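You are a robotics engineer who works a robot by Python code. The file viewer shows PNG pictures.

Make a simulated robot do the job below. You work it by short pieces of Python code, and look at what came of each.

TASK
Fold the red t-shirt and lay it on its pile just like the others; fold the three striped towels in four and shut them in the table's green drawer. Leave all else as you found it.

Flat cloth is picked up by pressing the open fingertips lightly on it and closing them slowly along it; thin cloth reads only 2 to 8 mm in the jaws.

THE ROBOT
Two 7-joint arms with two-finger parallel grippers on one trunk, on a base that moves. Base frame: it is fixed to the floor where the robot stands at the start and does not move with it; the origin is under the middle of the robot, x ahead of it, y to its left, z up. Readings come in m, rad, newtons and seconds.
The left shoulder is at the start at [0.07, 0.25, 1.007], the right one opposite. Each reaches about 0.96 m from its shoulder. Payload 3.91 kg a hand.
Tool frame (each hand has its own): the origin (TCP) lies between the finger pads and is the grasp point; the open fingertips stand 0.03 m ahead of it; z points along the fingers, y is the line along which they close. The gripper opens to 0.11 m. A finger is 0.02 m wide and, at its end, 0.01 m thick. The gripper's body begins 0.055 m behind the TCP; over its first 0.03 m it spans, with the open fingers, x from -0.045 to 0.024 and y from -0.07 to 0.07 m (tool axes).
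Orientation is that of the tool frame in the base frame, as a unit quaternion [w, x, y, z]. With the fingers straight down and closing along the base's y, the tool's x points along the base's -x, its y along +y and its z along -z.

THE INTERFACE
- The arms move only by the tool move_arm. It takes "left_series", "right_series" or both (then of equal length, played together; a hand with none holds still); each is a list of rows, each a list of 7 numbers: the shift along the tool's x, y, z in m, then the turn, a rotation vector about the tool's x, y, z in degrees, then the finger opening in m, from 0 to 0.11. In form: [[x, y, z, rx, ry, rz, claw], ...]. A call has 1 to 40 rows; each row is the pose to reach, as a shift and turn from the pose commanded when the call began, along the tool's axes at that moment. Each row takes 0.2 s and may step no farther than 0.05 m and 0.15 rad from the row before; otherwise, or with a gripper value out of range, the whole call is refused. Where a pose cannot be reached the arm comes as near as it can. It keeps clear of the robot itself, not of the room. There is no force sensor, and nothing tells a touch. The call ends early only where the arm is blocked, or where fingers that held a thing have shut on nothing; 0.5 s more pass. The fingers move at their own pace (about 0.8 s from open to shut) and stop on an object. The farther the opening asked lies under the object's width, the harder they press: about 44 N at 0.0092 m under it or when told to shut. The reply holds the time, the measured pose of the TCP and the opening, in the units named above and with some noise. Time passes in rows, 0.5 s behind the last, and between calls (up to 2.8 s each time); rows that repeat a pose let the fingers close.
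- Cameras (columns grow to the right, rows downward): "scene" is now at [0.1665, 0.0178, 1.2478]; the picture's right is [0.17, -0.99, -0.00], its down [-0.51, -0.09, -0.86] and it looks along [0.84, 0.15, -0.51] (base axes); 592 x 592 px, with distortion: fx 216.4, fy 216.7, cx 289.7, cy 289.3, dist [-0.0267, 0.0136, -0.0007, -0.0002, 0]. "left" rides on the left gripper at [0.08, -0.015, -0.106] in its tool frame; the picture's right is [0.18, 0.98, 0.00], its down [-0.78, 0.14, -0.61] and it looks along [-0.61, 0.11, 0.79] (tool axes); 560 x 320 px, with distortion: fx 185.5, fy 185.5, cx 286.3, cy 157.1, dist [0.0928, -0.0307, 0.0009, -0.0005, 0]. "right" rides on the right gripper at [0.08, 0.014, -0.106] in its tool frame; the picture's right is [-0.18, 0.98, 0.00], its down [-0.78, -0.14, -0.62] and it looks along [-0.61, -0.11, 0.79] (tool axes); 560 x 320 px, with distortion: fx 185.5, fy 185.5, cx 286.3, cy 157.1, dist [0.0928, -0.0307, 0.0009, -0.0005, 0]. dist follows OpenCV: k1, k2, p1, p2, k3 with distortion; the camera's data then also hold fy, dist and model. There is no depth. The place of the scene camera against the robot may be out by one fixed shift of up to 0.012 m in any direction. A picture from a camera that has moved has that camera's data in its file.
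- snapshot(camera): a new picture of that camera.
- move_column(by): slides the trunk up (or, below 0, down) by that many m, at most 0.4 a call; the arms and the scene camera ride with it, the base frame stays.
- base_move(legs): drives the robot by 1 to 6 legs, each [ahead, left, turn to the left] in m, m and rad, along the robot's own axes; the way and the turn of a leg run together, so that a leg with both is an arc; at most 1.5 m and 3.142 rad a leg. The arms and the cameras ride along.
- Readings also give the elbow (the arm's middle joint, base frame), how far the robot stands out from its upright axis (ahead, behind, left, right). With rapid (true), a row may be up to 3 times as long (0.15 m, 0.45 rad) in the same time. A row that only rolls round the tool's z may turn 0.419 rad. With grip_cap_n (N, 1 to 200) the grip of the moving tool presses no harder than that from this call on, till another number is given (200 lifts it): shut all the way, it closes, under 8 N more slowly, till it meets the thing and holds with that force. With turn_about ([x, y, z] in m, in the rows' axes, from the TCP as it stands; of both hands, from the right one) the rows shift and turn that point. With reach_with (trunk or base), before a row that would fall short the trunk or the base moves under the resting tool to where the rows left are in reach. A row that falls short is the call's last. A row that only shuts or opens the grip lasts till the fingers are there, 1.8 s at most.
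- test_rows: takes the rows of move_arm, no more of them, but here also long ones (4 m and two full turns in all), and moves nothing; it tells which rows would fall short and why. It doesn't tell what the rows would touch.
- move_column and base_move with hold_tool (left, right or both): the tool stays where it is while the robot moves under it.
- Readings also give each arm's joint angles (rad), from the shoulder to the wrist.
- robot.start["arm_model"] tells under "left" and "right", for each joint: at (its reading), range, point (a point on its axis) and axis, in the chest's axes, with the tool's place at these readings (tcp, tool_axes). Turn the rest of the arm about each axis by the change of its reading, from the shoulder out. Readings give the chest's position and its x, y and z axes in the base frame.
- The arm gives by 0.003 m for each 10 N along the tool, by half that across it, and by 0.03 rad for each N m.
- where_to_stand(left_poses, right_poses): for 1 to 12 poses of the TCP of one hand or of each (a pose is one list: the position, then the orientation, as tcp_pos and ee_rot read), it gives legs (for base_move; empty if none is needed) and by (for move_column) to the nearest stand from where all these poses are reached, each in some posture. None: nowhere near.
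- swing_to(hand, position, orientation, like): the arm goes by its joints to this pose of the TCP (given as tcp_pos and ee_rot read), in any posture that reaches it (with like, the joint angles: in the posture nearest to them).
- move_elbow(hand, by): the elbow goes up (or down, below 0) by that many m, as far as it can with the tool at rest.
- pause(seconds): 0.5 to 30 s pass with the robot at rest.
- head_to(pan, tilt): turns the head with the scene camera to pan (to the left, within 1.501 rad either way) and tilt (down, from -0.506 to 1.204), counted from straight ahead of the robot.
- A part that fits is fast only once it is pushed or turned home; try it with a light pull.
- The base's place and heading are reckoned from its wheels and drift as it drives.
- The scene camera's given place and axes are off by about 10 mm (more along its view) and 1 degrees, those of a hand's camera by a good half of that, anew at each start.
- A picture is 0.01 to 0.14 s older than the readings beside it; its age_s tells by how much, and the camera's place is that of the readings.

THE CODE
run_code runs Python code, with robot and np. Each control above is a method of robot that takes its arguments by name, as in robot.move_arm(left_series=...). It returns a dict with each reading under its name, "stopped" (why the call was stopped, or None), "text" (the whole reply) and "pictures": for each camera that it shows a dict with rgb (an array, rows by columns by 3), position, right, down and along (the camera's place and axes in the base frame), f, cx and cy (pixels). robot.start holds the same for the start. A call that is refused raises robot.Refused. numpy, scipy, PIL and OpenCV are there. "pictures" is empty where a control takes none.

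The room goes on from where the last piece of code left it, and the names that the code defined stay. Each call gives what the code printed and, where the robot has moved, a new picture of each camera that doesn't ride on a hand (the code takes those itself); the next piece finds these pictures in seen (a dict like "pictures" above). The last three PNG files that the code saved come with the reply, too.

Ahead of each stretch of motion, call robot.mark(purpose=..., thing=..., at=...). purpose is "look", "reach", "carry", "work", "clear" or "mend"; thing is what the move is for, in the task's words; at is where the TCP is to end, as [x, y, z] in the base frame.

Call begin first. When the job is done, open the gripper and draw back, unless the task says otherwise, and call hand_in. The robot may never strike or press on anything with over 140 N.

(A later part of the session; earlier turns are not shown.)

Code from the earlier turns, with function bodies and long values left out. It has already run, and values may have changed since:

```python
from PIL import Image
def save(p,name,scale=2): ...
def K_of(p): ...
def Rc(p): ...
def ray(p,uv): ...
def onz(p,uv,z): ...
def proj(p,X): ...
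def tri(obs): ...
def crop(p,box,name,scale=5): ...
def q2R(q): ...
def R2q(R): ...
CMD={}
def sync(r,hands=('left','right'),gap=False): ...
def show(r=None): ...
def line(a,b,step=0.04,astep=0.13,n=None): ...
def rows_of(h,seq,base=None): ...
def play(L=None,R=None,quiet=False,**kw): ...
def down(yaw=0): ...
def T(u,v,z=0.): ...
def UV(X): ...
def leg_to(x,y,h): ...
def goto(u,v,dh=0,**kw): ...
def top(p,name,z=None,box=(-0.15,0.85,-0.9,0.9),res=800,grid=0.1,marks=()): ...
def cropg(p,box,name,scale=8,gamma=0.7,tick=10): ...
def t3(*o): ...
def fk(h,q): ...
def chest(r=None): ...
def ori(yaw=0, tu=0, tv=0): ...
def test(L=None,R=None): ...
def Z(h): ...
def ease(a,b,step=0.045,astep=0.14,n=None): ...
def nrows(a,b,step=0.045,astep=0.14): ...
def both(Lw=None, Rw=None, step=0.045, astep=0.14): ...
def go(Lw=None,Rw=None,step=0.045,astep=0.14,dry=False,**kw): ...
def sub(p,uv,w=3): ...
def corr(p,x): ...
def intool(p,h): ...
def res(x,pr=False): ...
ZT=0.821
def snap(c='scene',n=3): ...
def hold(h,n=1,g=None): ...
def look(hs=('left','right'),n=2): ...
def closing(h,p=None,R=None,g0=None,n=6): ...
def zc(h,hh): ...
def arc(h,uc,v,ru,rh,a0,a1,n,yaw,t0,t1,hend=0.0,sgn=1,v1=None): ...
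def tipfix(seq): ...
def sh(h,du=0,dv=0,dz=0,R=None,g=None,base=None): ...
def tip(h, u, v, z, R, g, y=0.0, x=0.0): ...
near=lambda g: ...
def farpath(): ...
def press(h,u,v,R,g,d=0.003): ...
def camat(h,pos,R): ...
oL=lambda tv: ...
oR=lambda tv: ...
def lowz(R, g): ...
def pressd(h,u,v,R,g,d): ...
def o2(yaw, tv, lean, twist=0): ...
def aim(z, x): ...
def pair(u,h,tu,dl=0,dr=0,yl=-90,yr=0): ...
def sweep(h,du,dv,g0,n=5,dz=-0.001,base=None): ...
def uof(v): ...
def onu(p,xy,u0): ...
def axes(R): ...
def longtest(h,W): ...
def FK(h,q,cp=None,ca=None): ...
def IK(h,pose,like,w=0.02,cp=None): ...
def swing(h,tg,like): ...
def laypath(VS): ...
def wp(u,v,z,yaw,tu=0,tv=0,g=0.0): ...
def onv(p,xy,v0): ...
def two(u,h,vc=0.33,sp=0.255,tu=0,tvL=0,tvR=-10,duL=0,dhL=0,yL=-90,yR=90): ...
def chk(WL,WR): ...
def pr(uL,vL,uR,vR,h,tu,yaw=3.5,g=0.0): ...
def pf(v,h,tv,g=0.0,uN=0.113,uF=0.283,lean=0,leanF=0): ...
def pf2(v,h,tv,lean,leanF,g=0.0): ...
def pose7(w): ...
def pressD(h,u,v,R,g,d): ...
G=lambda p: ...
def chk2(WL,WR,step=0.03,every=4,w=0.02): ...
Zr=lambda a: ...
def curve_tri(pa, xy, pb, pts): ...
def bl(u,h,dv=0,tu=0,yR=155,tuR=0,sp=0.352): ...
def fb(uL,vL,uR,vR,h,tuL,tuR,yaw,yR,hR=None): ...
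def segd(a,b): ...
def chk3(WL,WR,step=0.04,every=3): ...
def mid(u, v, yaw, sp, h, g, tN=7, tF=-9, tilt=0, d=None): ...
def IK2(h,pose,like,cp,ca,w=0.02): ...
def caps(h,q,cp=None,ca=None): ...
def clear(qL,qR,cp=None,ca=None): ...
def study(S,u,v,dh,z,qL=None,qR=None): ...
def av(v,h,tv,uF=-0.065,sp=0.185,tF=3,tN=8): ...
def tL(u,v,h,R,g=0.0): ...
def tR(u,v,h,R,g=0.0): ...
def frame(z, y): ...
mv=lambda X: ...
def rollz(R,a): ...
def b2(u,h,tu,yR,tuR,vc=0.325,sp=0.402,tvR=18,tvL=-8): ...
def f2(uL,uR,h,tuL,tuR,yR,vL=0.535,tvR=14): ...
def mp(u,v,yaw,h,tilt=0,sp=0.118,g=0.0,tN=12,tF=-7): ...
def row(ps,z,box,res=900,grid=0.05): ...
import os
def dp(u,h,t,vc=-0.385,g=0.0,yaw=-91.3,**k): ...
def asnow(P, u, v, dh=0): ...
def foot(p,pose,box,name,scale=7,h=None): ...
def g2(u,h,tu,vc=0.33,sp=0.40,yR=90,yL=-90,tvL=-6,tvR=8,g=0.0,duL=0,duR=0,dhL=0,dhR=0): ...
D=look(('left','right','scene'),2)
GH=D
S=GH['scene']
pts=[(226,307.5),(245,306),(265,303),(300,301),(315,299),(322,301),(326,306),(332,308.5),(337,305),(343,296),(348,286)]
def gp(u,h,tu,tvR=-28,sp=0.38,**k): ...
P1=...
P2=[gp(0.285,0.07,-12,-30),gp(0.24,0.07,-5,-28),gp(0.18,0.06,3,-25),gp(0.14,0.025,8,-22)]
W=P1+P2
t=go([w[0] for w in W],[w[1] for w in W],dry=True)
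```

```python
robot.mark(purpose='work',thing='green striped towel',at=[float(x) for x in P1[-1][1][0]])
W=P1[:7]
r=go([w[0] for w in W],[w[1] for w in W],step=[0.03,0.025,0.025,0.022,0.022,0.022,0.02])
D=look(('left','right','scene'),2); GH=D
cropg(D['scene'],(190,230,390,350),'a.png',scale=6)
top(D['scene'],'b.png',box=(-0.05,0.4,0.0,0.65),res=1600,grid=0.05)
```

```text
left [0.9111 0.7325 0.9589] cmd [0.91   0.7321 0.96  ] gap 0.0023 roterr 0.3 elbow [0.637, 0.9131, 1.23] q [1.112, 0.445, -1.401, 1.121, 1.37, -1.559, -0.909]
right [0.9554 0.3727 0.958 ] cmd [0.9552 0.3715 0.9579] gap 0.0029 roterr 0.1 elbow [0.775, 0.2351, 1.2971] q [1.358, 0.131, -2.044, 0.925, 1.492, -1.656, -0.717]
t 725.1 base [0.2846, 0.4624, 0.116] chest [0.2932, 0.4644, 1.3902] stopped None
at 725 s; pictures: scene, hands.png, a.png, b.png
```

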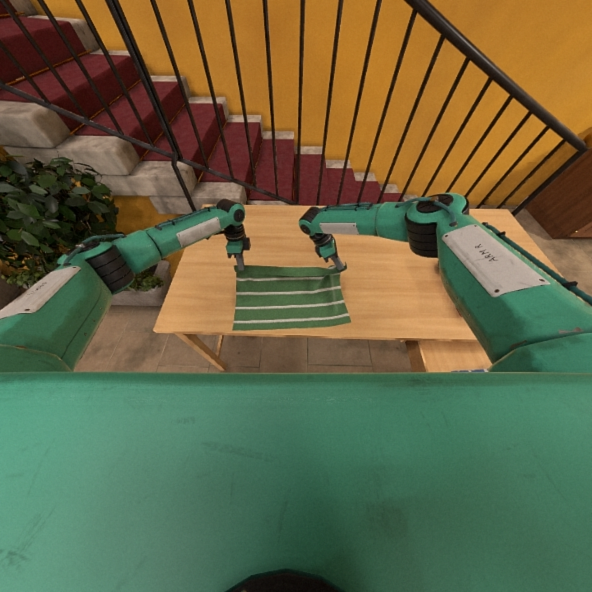

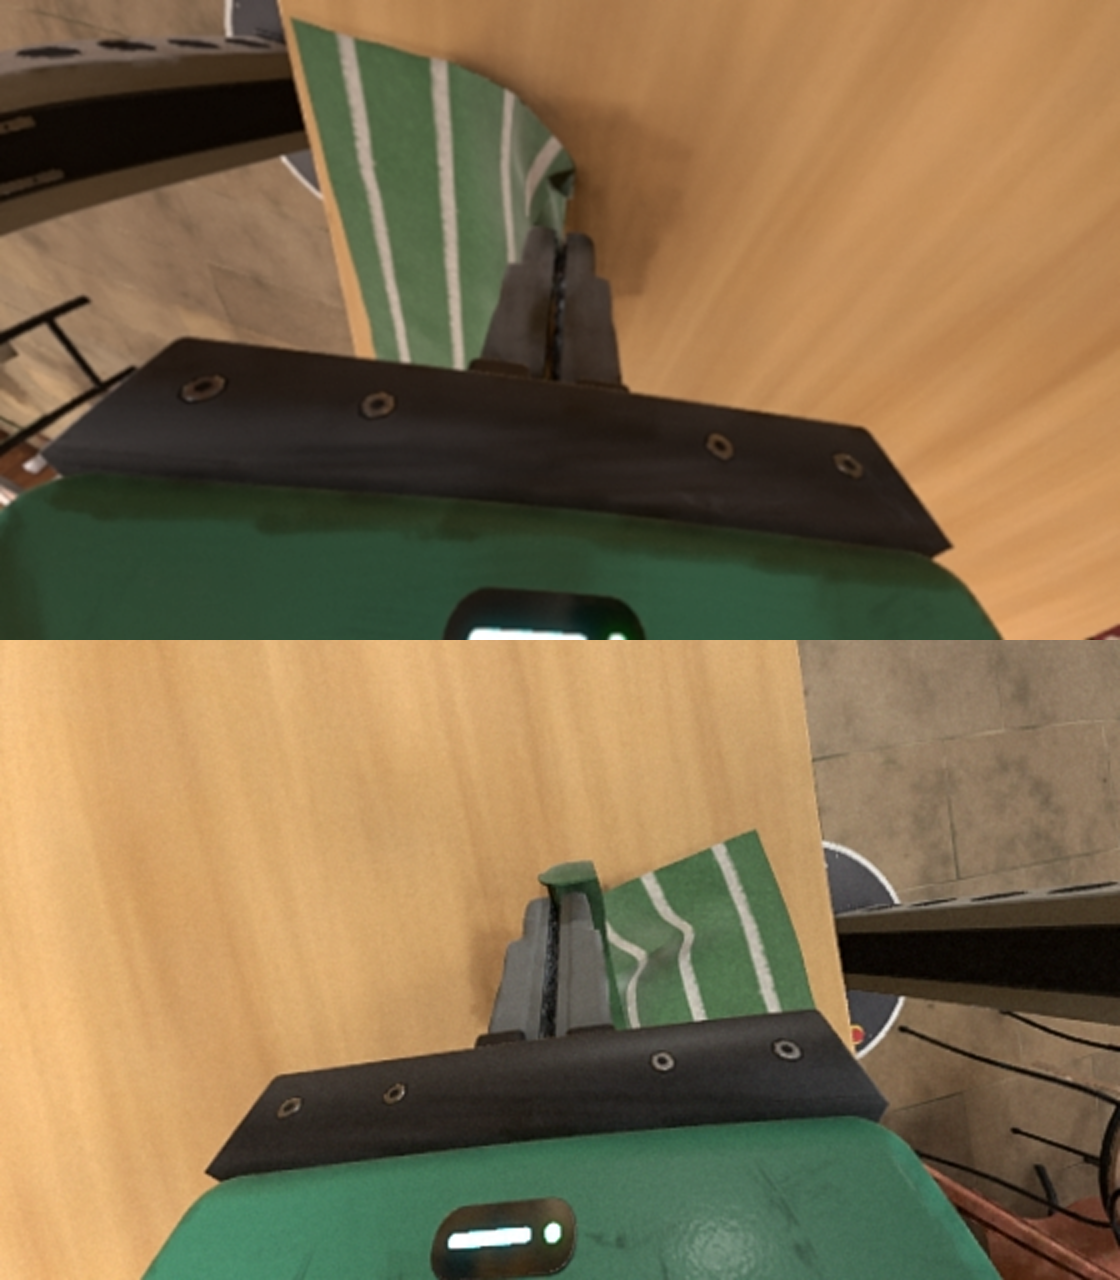

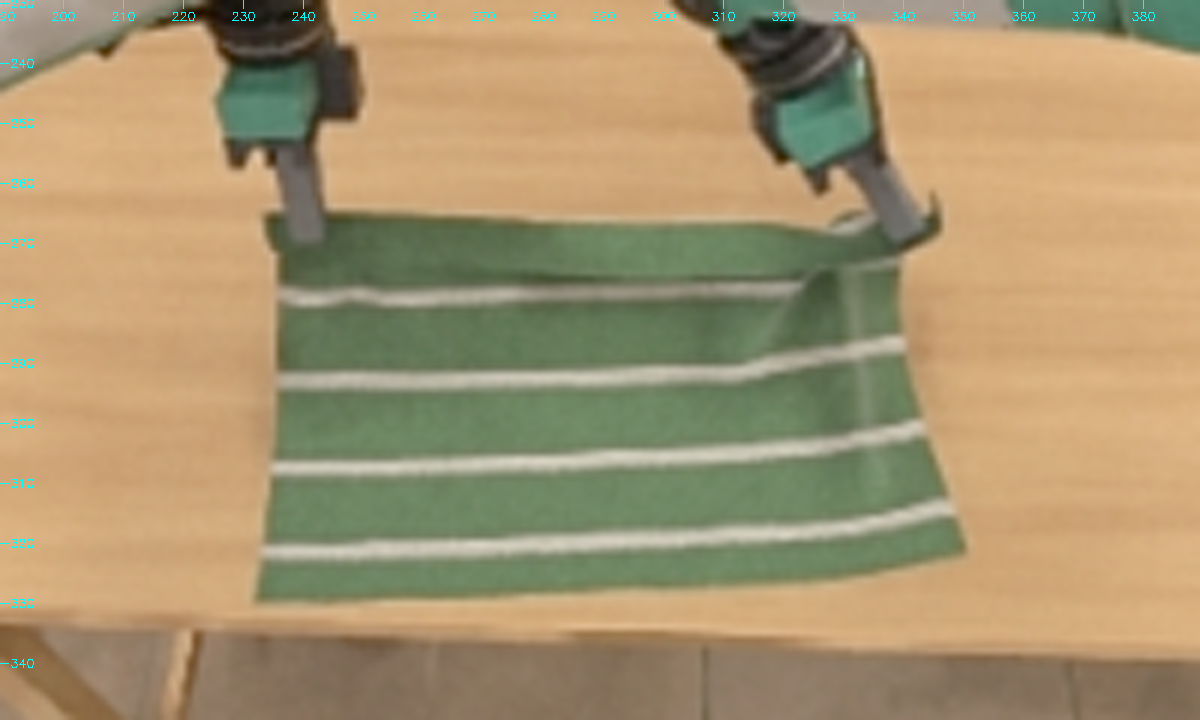

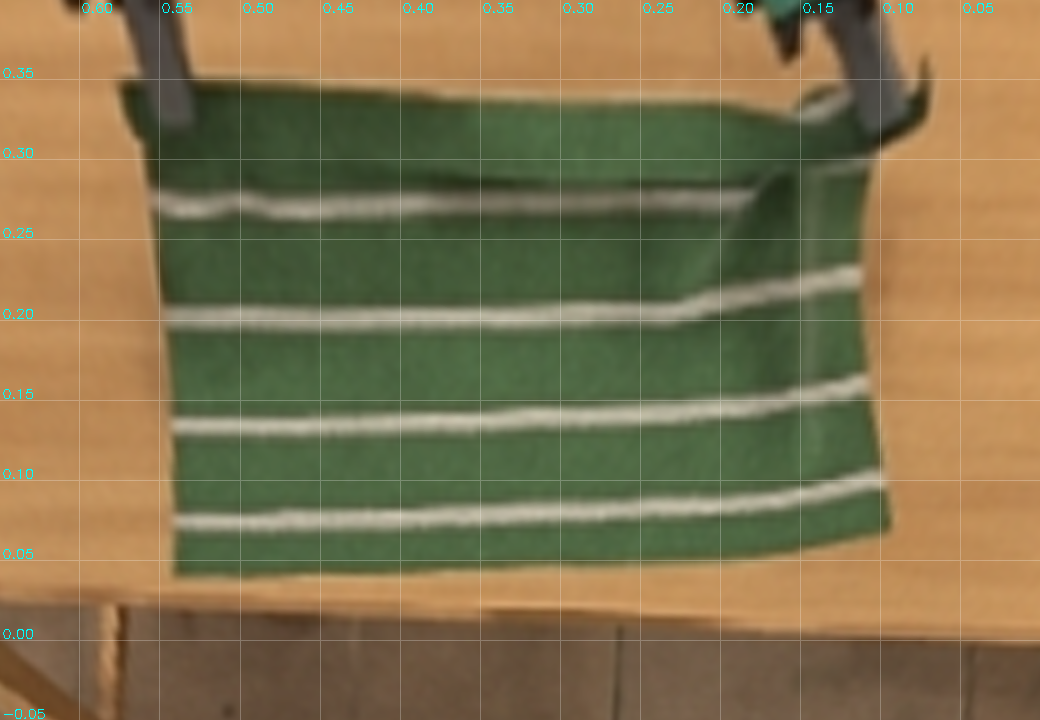

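```python
P2=[gp(0.275,0.058,-15,-32),gp(0.235,0.06,-8,-28,yR=85,duR=0.006),gp(0.18,0.06,2,-22,yR=78,duR=0.012),gp(0.14,0.055,10,-16,yR=72,duR=0.016)]
W=P2
t=go([w[0] for w in W],[w[1] for w in W],dry=True); print(t['text'])
if 'every' in t['text']:
    r=go([w[0] for w in W],[w[1] for w in W],step=[0.018,0.016,0.016,0.014])
    D=look(('left','right','scene'),2); GH=D
    cropg(D['scene'],(190,230,390,350),'a.png',scale=6)
    top(D['scene'],'b.png',box=(-0.05,0.4,0.0,0.65),res=1600,grid=0.05)
```

```text
every row is in reach
every row is in reach
left [0.7992 0.7177 0.9049] cmd [0.7979 0.7179 0.9055] gap 0.0023 roterr 0.3 elbow [0.5449, 0.9951, 1.2] q [0.918, 0.716, -1.501, 1.742, 0.848, -1.229, -0.435]
right [0.8605 0.3515 0.9081] cmd [0.8606 0.3511 0.9074] gap 0.0029 roterr 0.4 elbow [0.7572, 0.0999, 1.303] q [1.358, 0.473, -2.1, 1.644, 1.03, -1.208, 0.169]
t 728.7 base [0.2846, 0.4624, 0.116] chest [0.2914, 0.4633, 1.3894] stopped None
at 729 s; pictures: scene, hands.png, a.png, b.png
```

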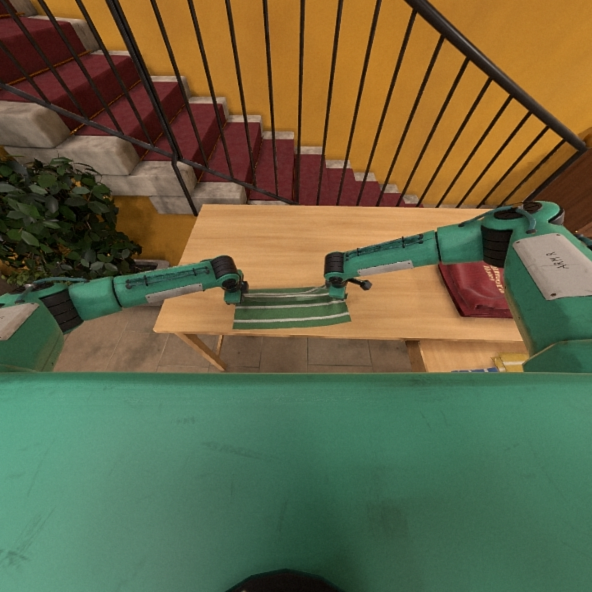

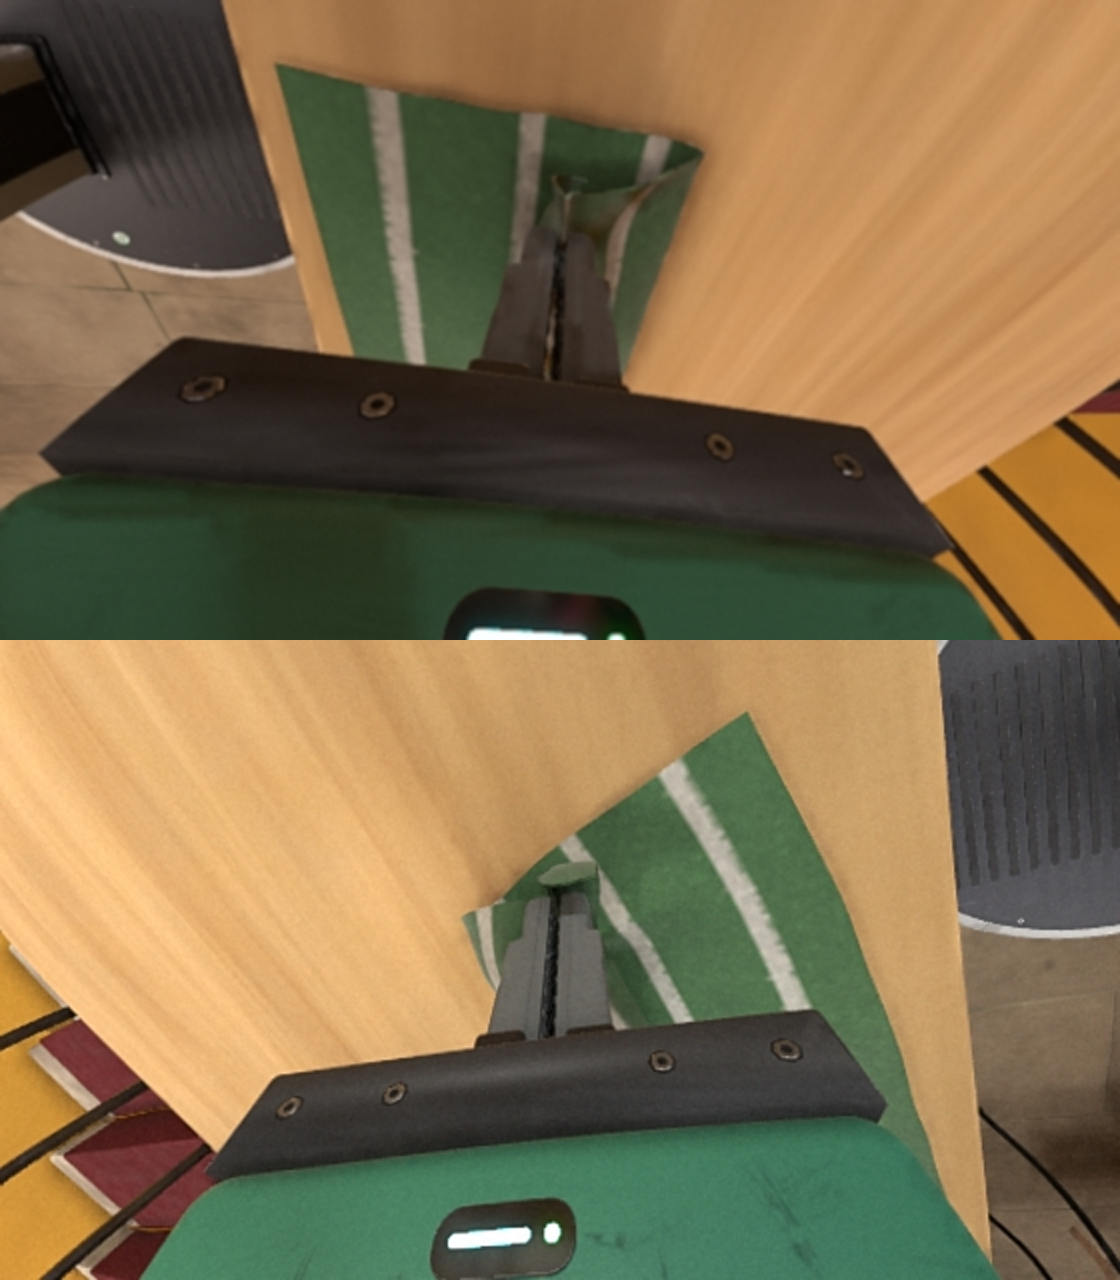

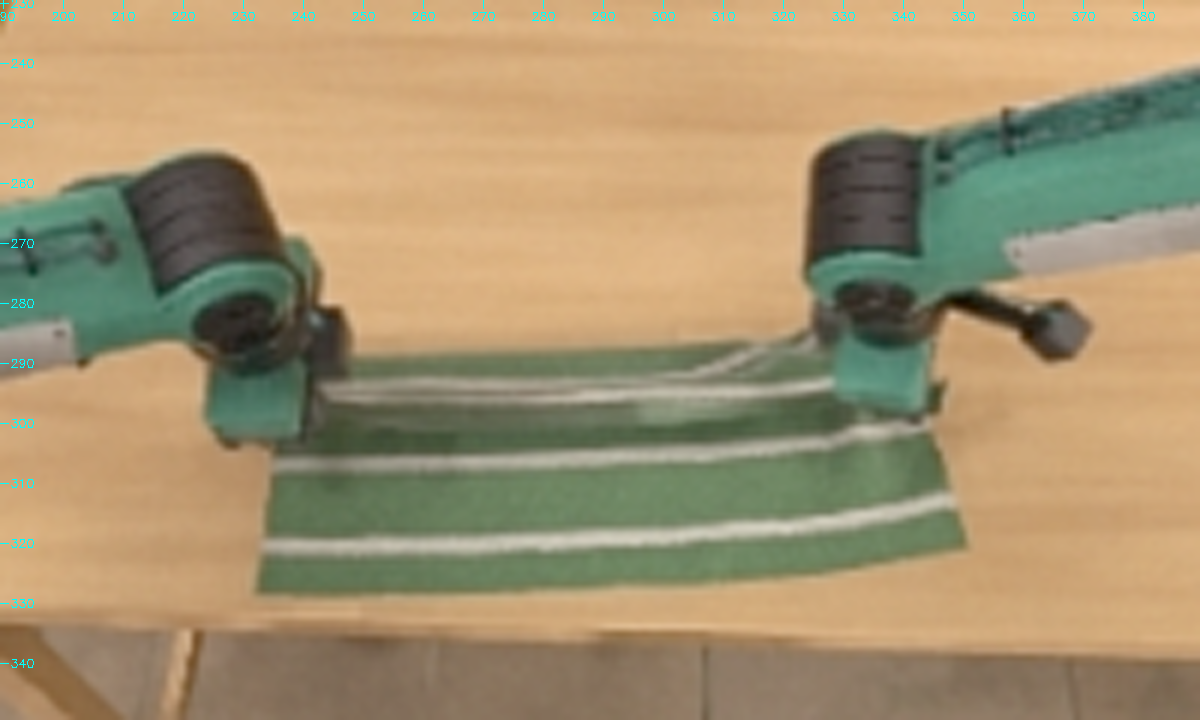

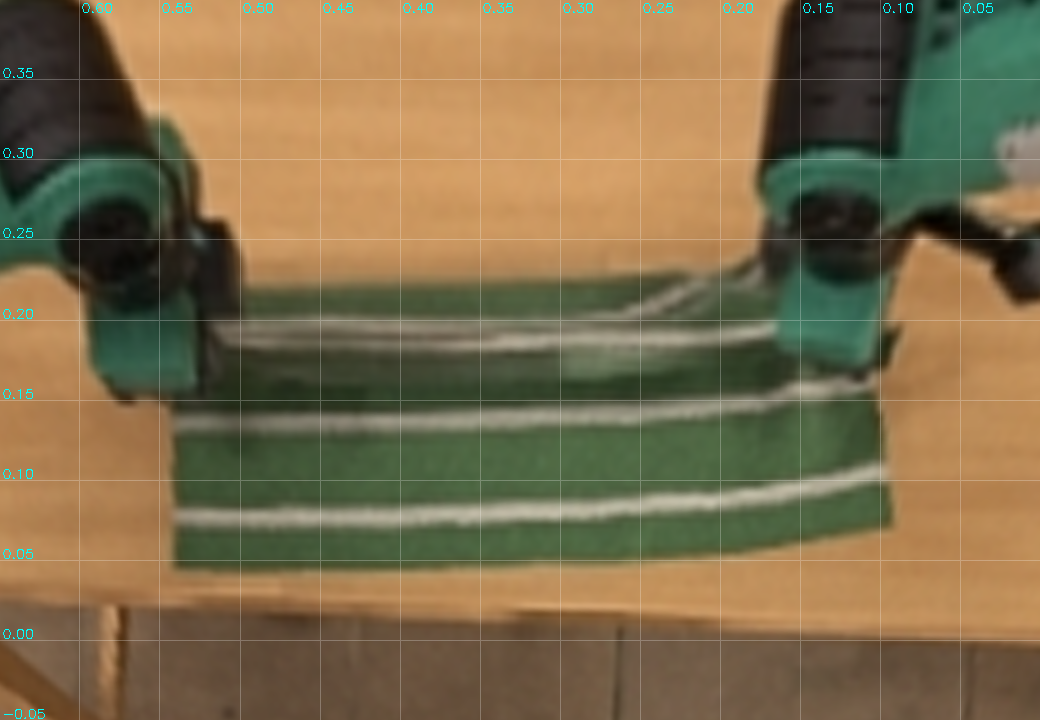

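```python
Image.fromarray(np.hstack([row([GH['left']],ZT+0.003,(0.0,0.28,0.40,0.60),res=3000,grid=0.02),row([GH['right']],ZT+0.003,(0.0,0.28,0.05,0.25),res=3000,grid=0.02)])).save('a.png')
cropg(GH['left'],(250,50,370,190),'b.png',scale=7)
cropg(GH['right'],(220,85,330,200),'c.png',scale=8)
os.remove('t.png')
```

```text
at 729 s; pictures: a.png, b.png, c.png
```

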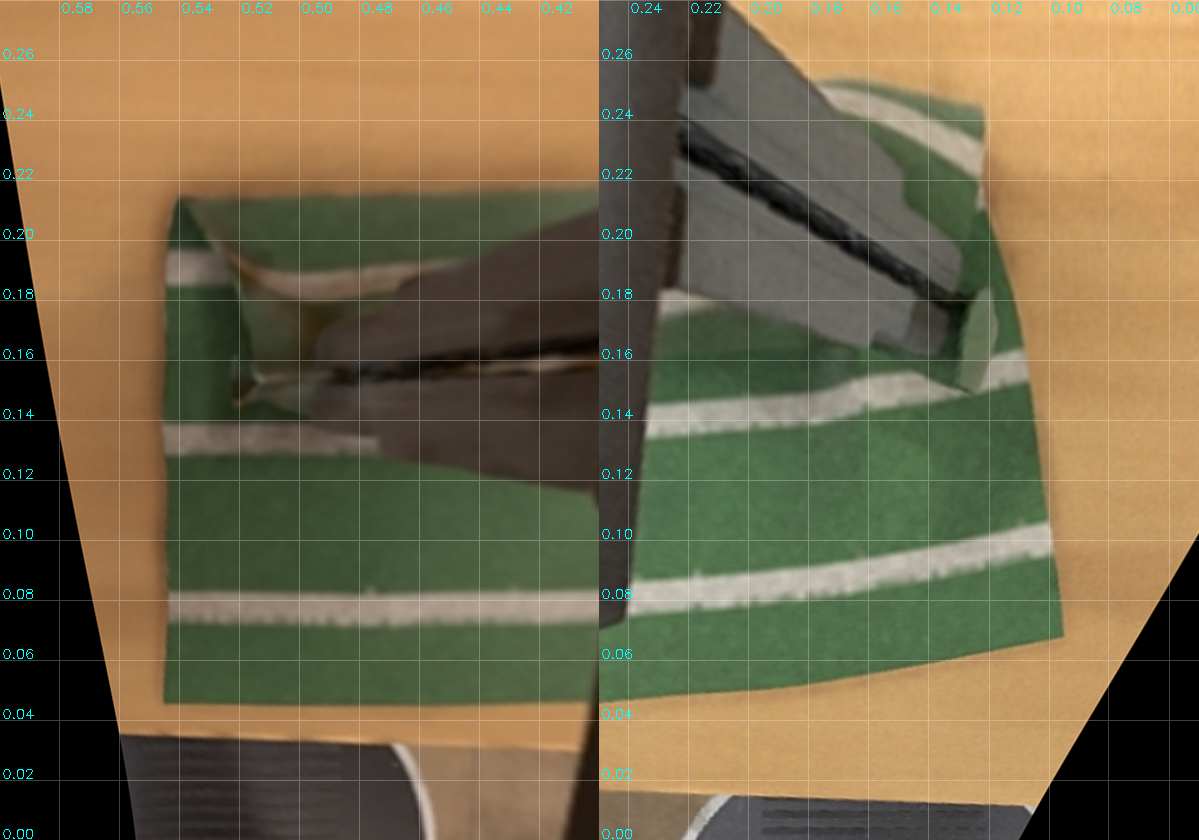

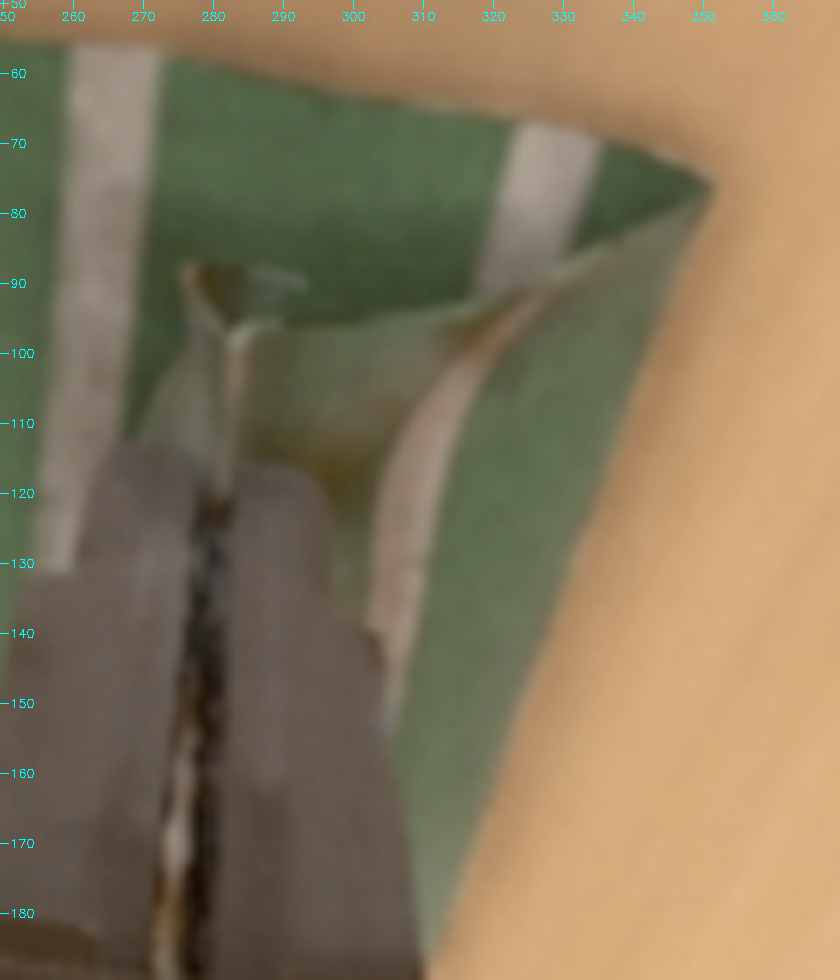

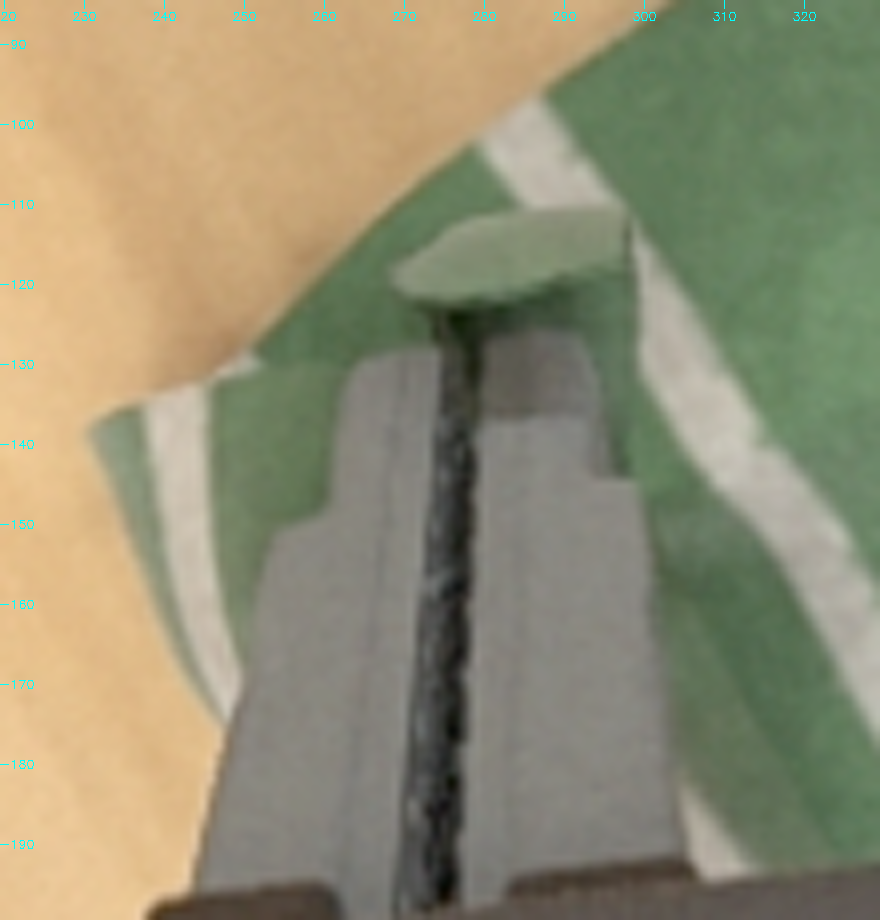

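```python
W=[gp(0.118,0.043,5,-14,yR=72,duR=0.016),gp(0.107,0.029,0,-12,yR=72,duR=0.016),gp(0.116,0.014,-4,-12,yR=72,duR=0.016)]
r=go([w[0] for w in W],[w[1] for w in W],step=[0.013,0.009,0.006])
D=look(('left','right','scene'),2); GH=D
cropg(D['scene'],(210,260,370,340),'a.png',scale=7)
top(D['scene'],'b.png',box=(-0.0,0.3,0.05,0.6),res=2000,grid=0.05)
```

```text
left [0.7823 0.716  0.8639] cmd [0.7814 0.7158 0.8649] gap 0.0023 roterr 0.3 elbow [0.557, 0.974, 1.184] q [0.899, 0.648, -1.503, 1.576, 1.07, -1.281, -0.579]
right [0.8445 0.3477 0.8674] cmd [0.8442 0.347  0.8673] gap 0.0029 roterr 0.2 elbow [0.752, 0.1061, 1.2759] q [1.283, 0.456, -2.066, 1.491, 1.292, -1.164, -0.07]
t 731.5 base [0.2846, 0.4624, 0.116] chest [0.2917, 0.4636, 1.3888] stopped None
at 732 s; pictures: scene, hands.png, a.png, b.png
```

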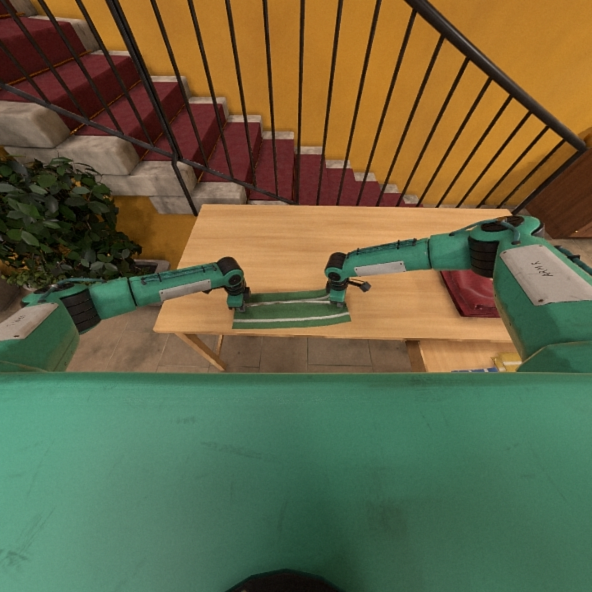

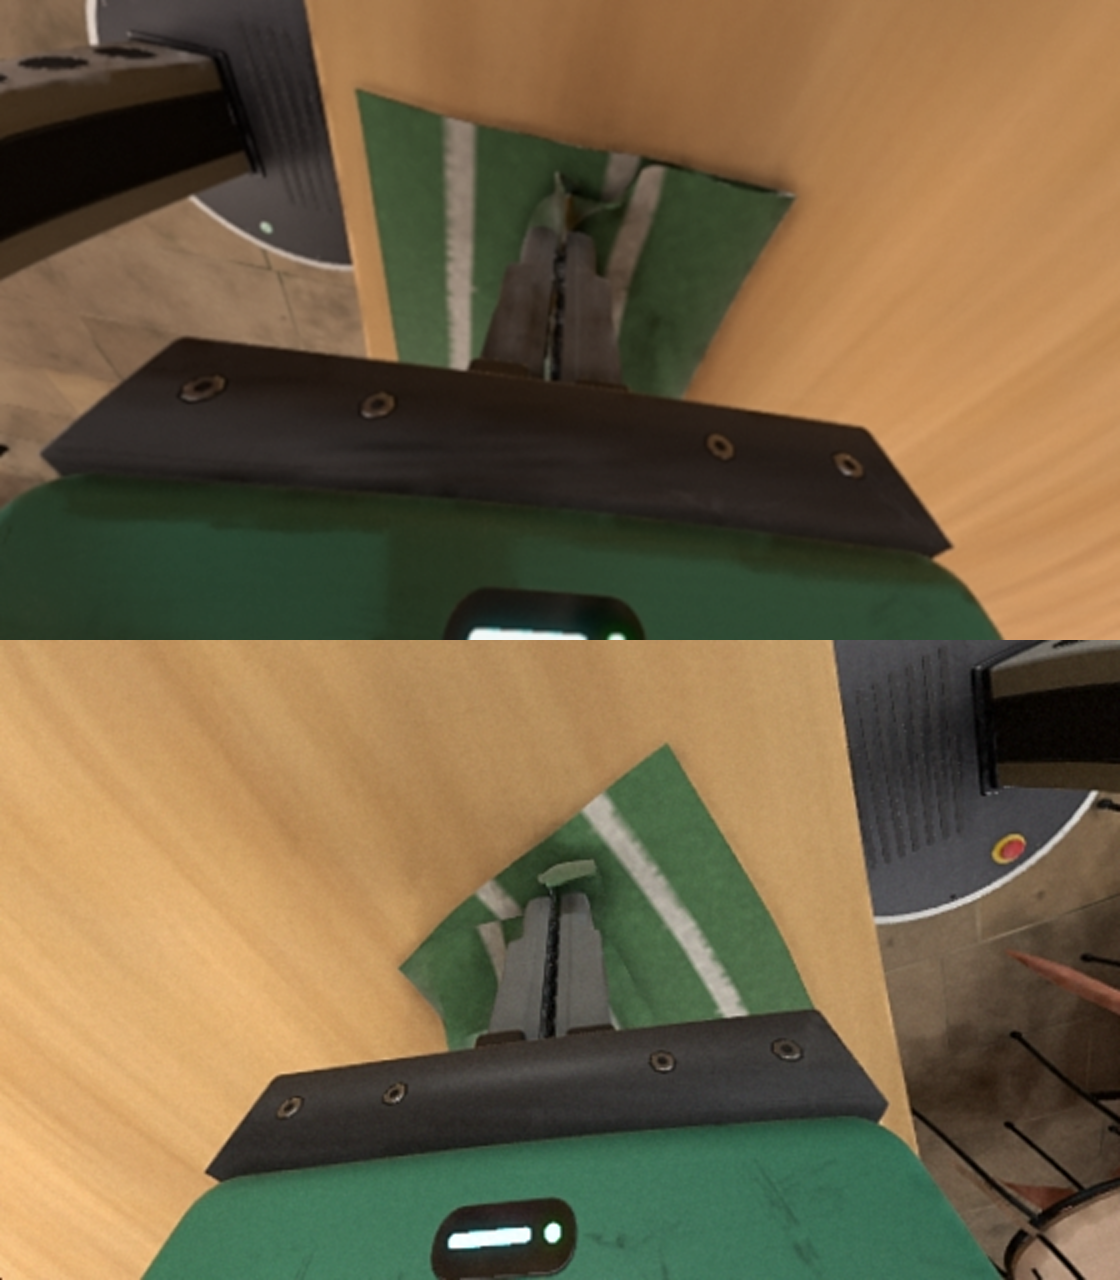

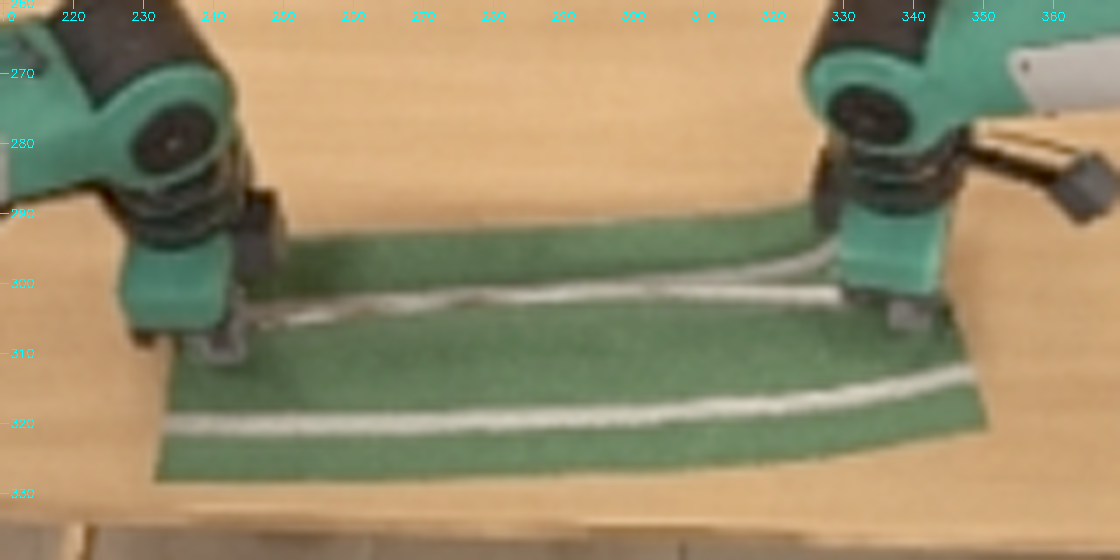

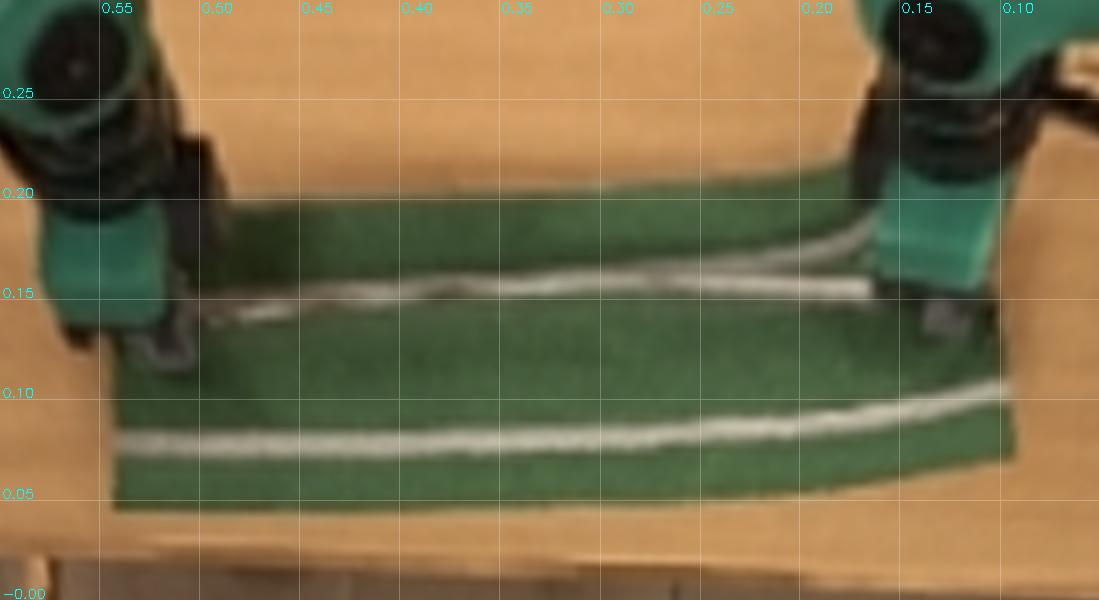

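```python
def opn(h,g,dz=0.0):
    p,R,_=CMD[h]; y=R.apply([0,1,0]); e=T(1,0,0)-T(0,0,0); y=y*np.sign(y@e)
    return (p-y*(g/2-0.002)+np.array([0,0,dz]),R,g)
WL=[opn('left',0.02),opn('left',0.05,0.004),opn('left',0.052,0.07)]; WR=[opn('right',0.02),opn('right',0.05,0.004),opn('right',0.052,0.07)]
robot.mark(purpose='clear',thing='green striped towel',at=[float(x) for x in WL[-1][0]])
r=go(WL,WR,step=[0.008,0.008,0.025])
D=look(('left','right','scene'),2); GH=D
top(D['scene'],'b.png',box=(-0.0,0.3,0.05,0.6),res=2000,grid=0.05)
```

```text
left [0.7587 0.7135 0.9355] cmd [0.7576 0.7128 0.9366] gap 0.0504 roterr 0.2 elbow [0.5489, 1.0011, 1.2141] q [0.962, 0.735, -1.48, 1.791, 1.112, -1.391, -0.485]
right [0.821  0.3525 0.9373] cmd [0.8206 0.3515 0.9373] gap 0.0532 roterr 0.4 elbow [0.754, 0.0829, 1.317] q [1.391, 0.52, -2.047, 1.698, 1.314, -1.257, 0.026]
t 733.4 base [0.2846, 0.4624, 0.116] chest [0.2917, 0.4637, 1.3893] stopped None
at 733 s; pictures: scene, hands.png, b.png
```

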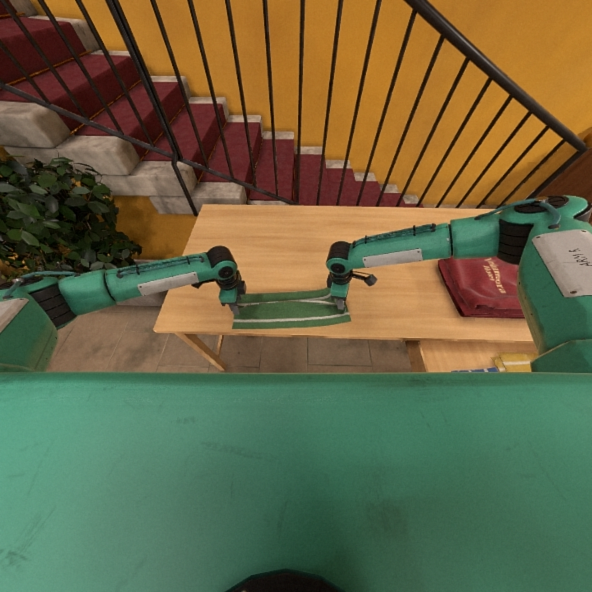

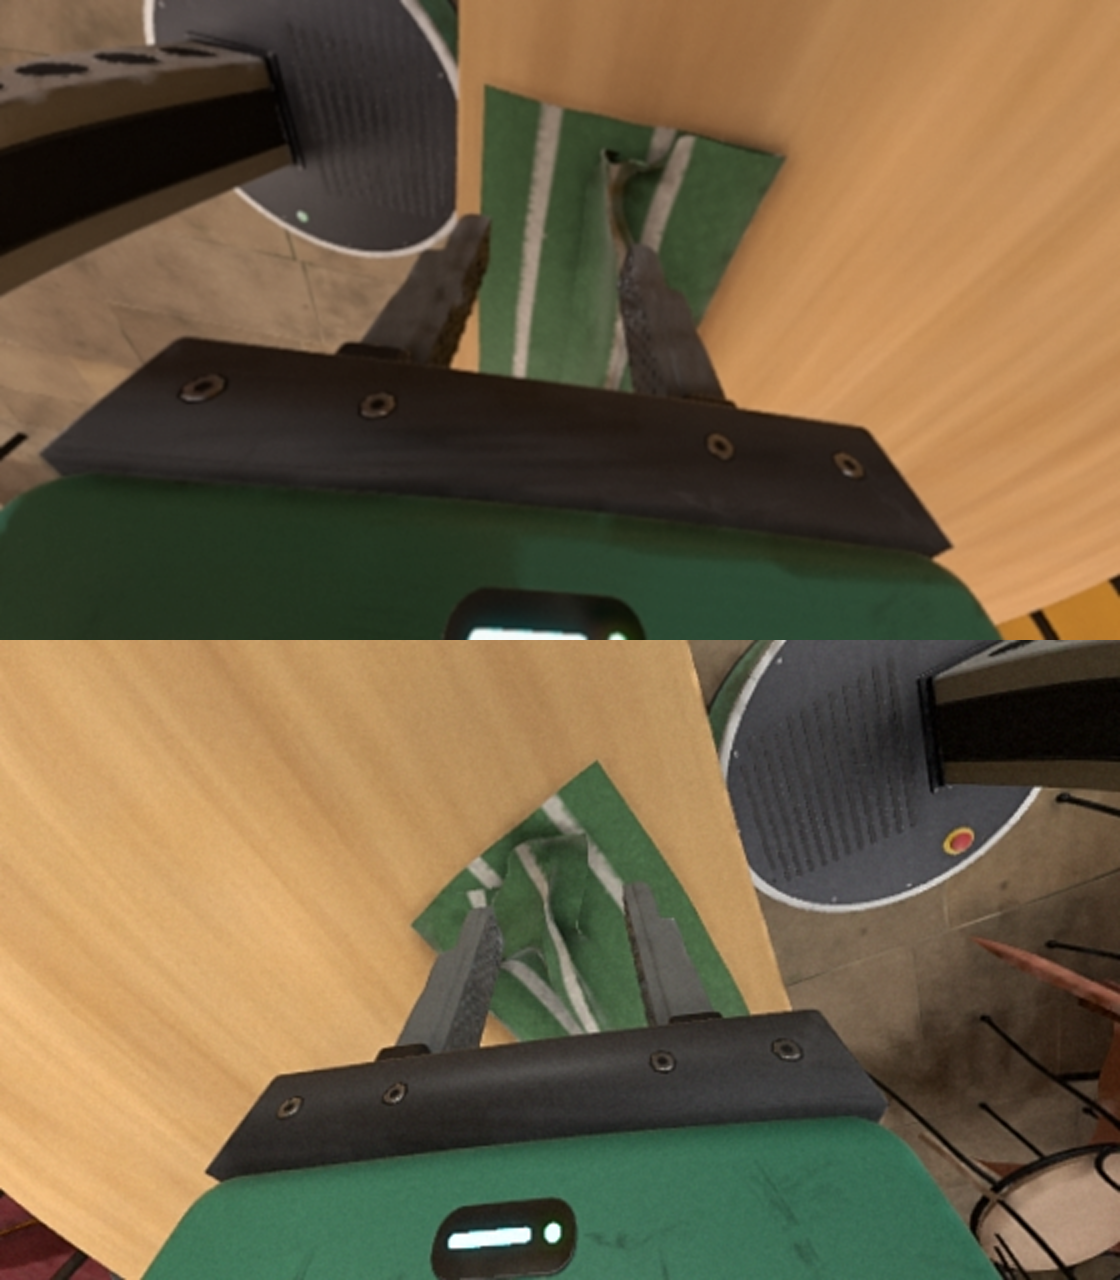

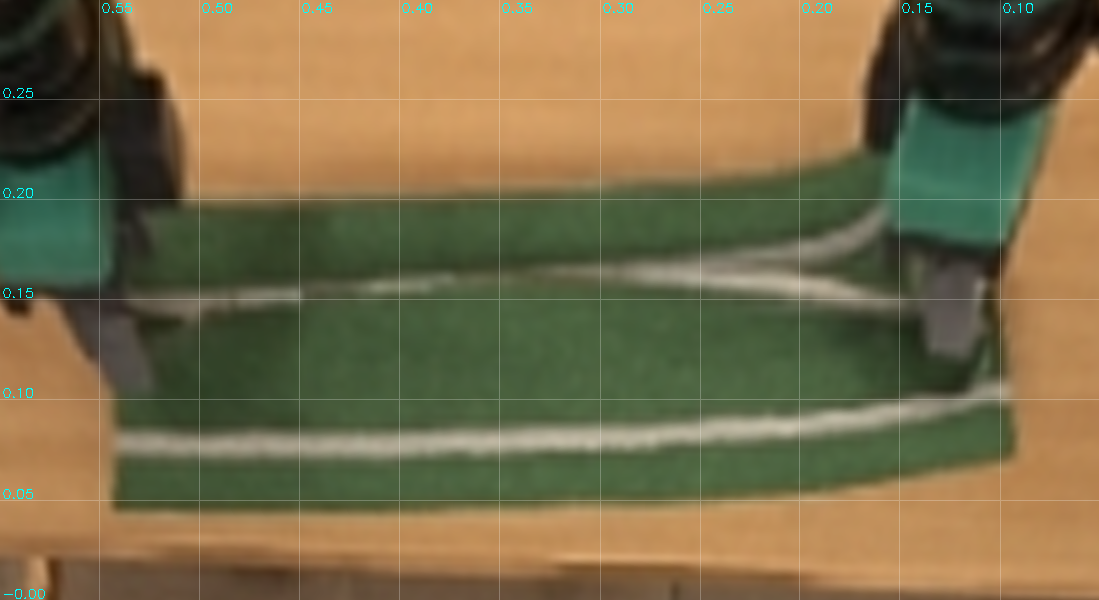

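```python
D=look(('left','right','scene'),4); GZ=D
cropg(D['left'],(235,35,375,200),'a.png',scale=6)
cropg(D['right'],(195,55,375,210),'b.png',scale=6)
Image.fromarray(np.hstack([row([D['left']],ZT+0.005,(0.0,0.26,0.30,0.58),res=2600,grid=0.02),row([D['right']],ZT+0.005,(0.0,0.26,0.06,0.32),res=2600,grid=0.02)])).save('c.png'); os.remove('t.png')
```

```text
at 733 s; pictures: a.png, b.png, c.png
```

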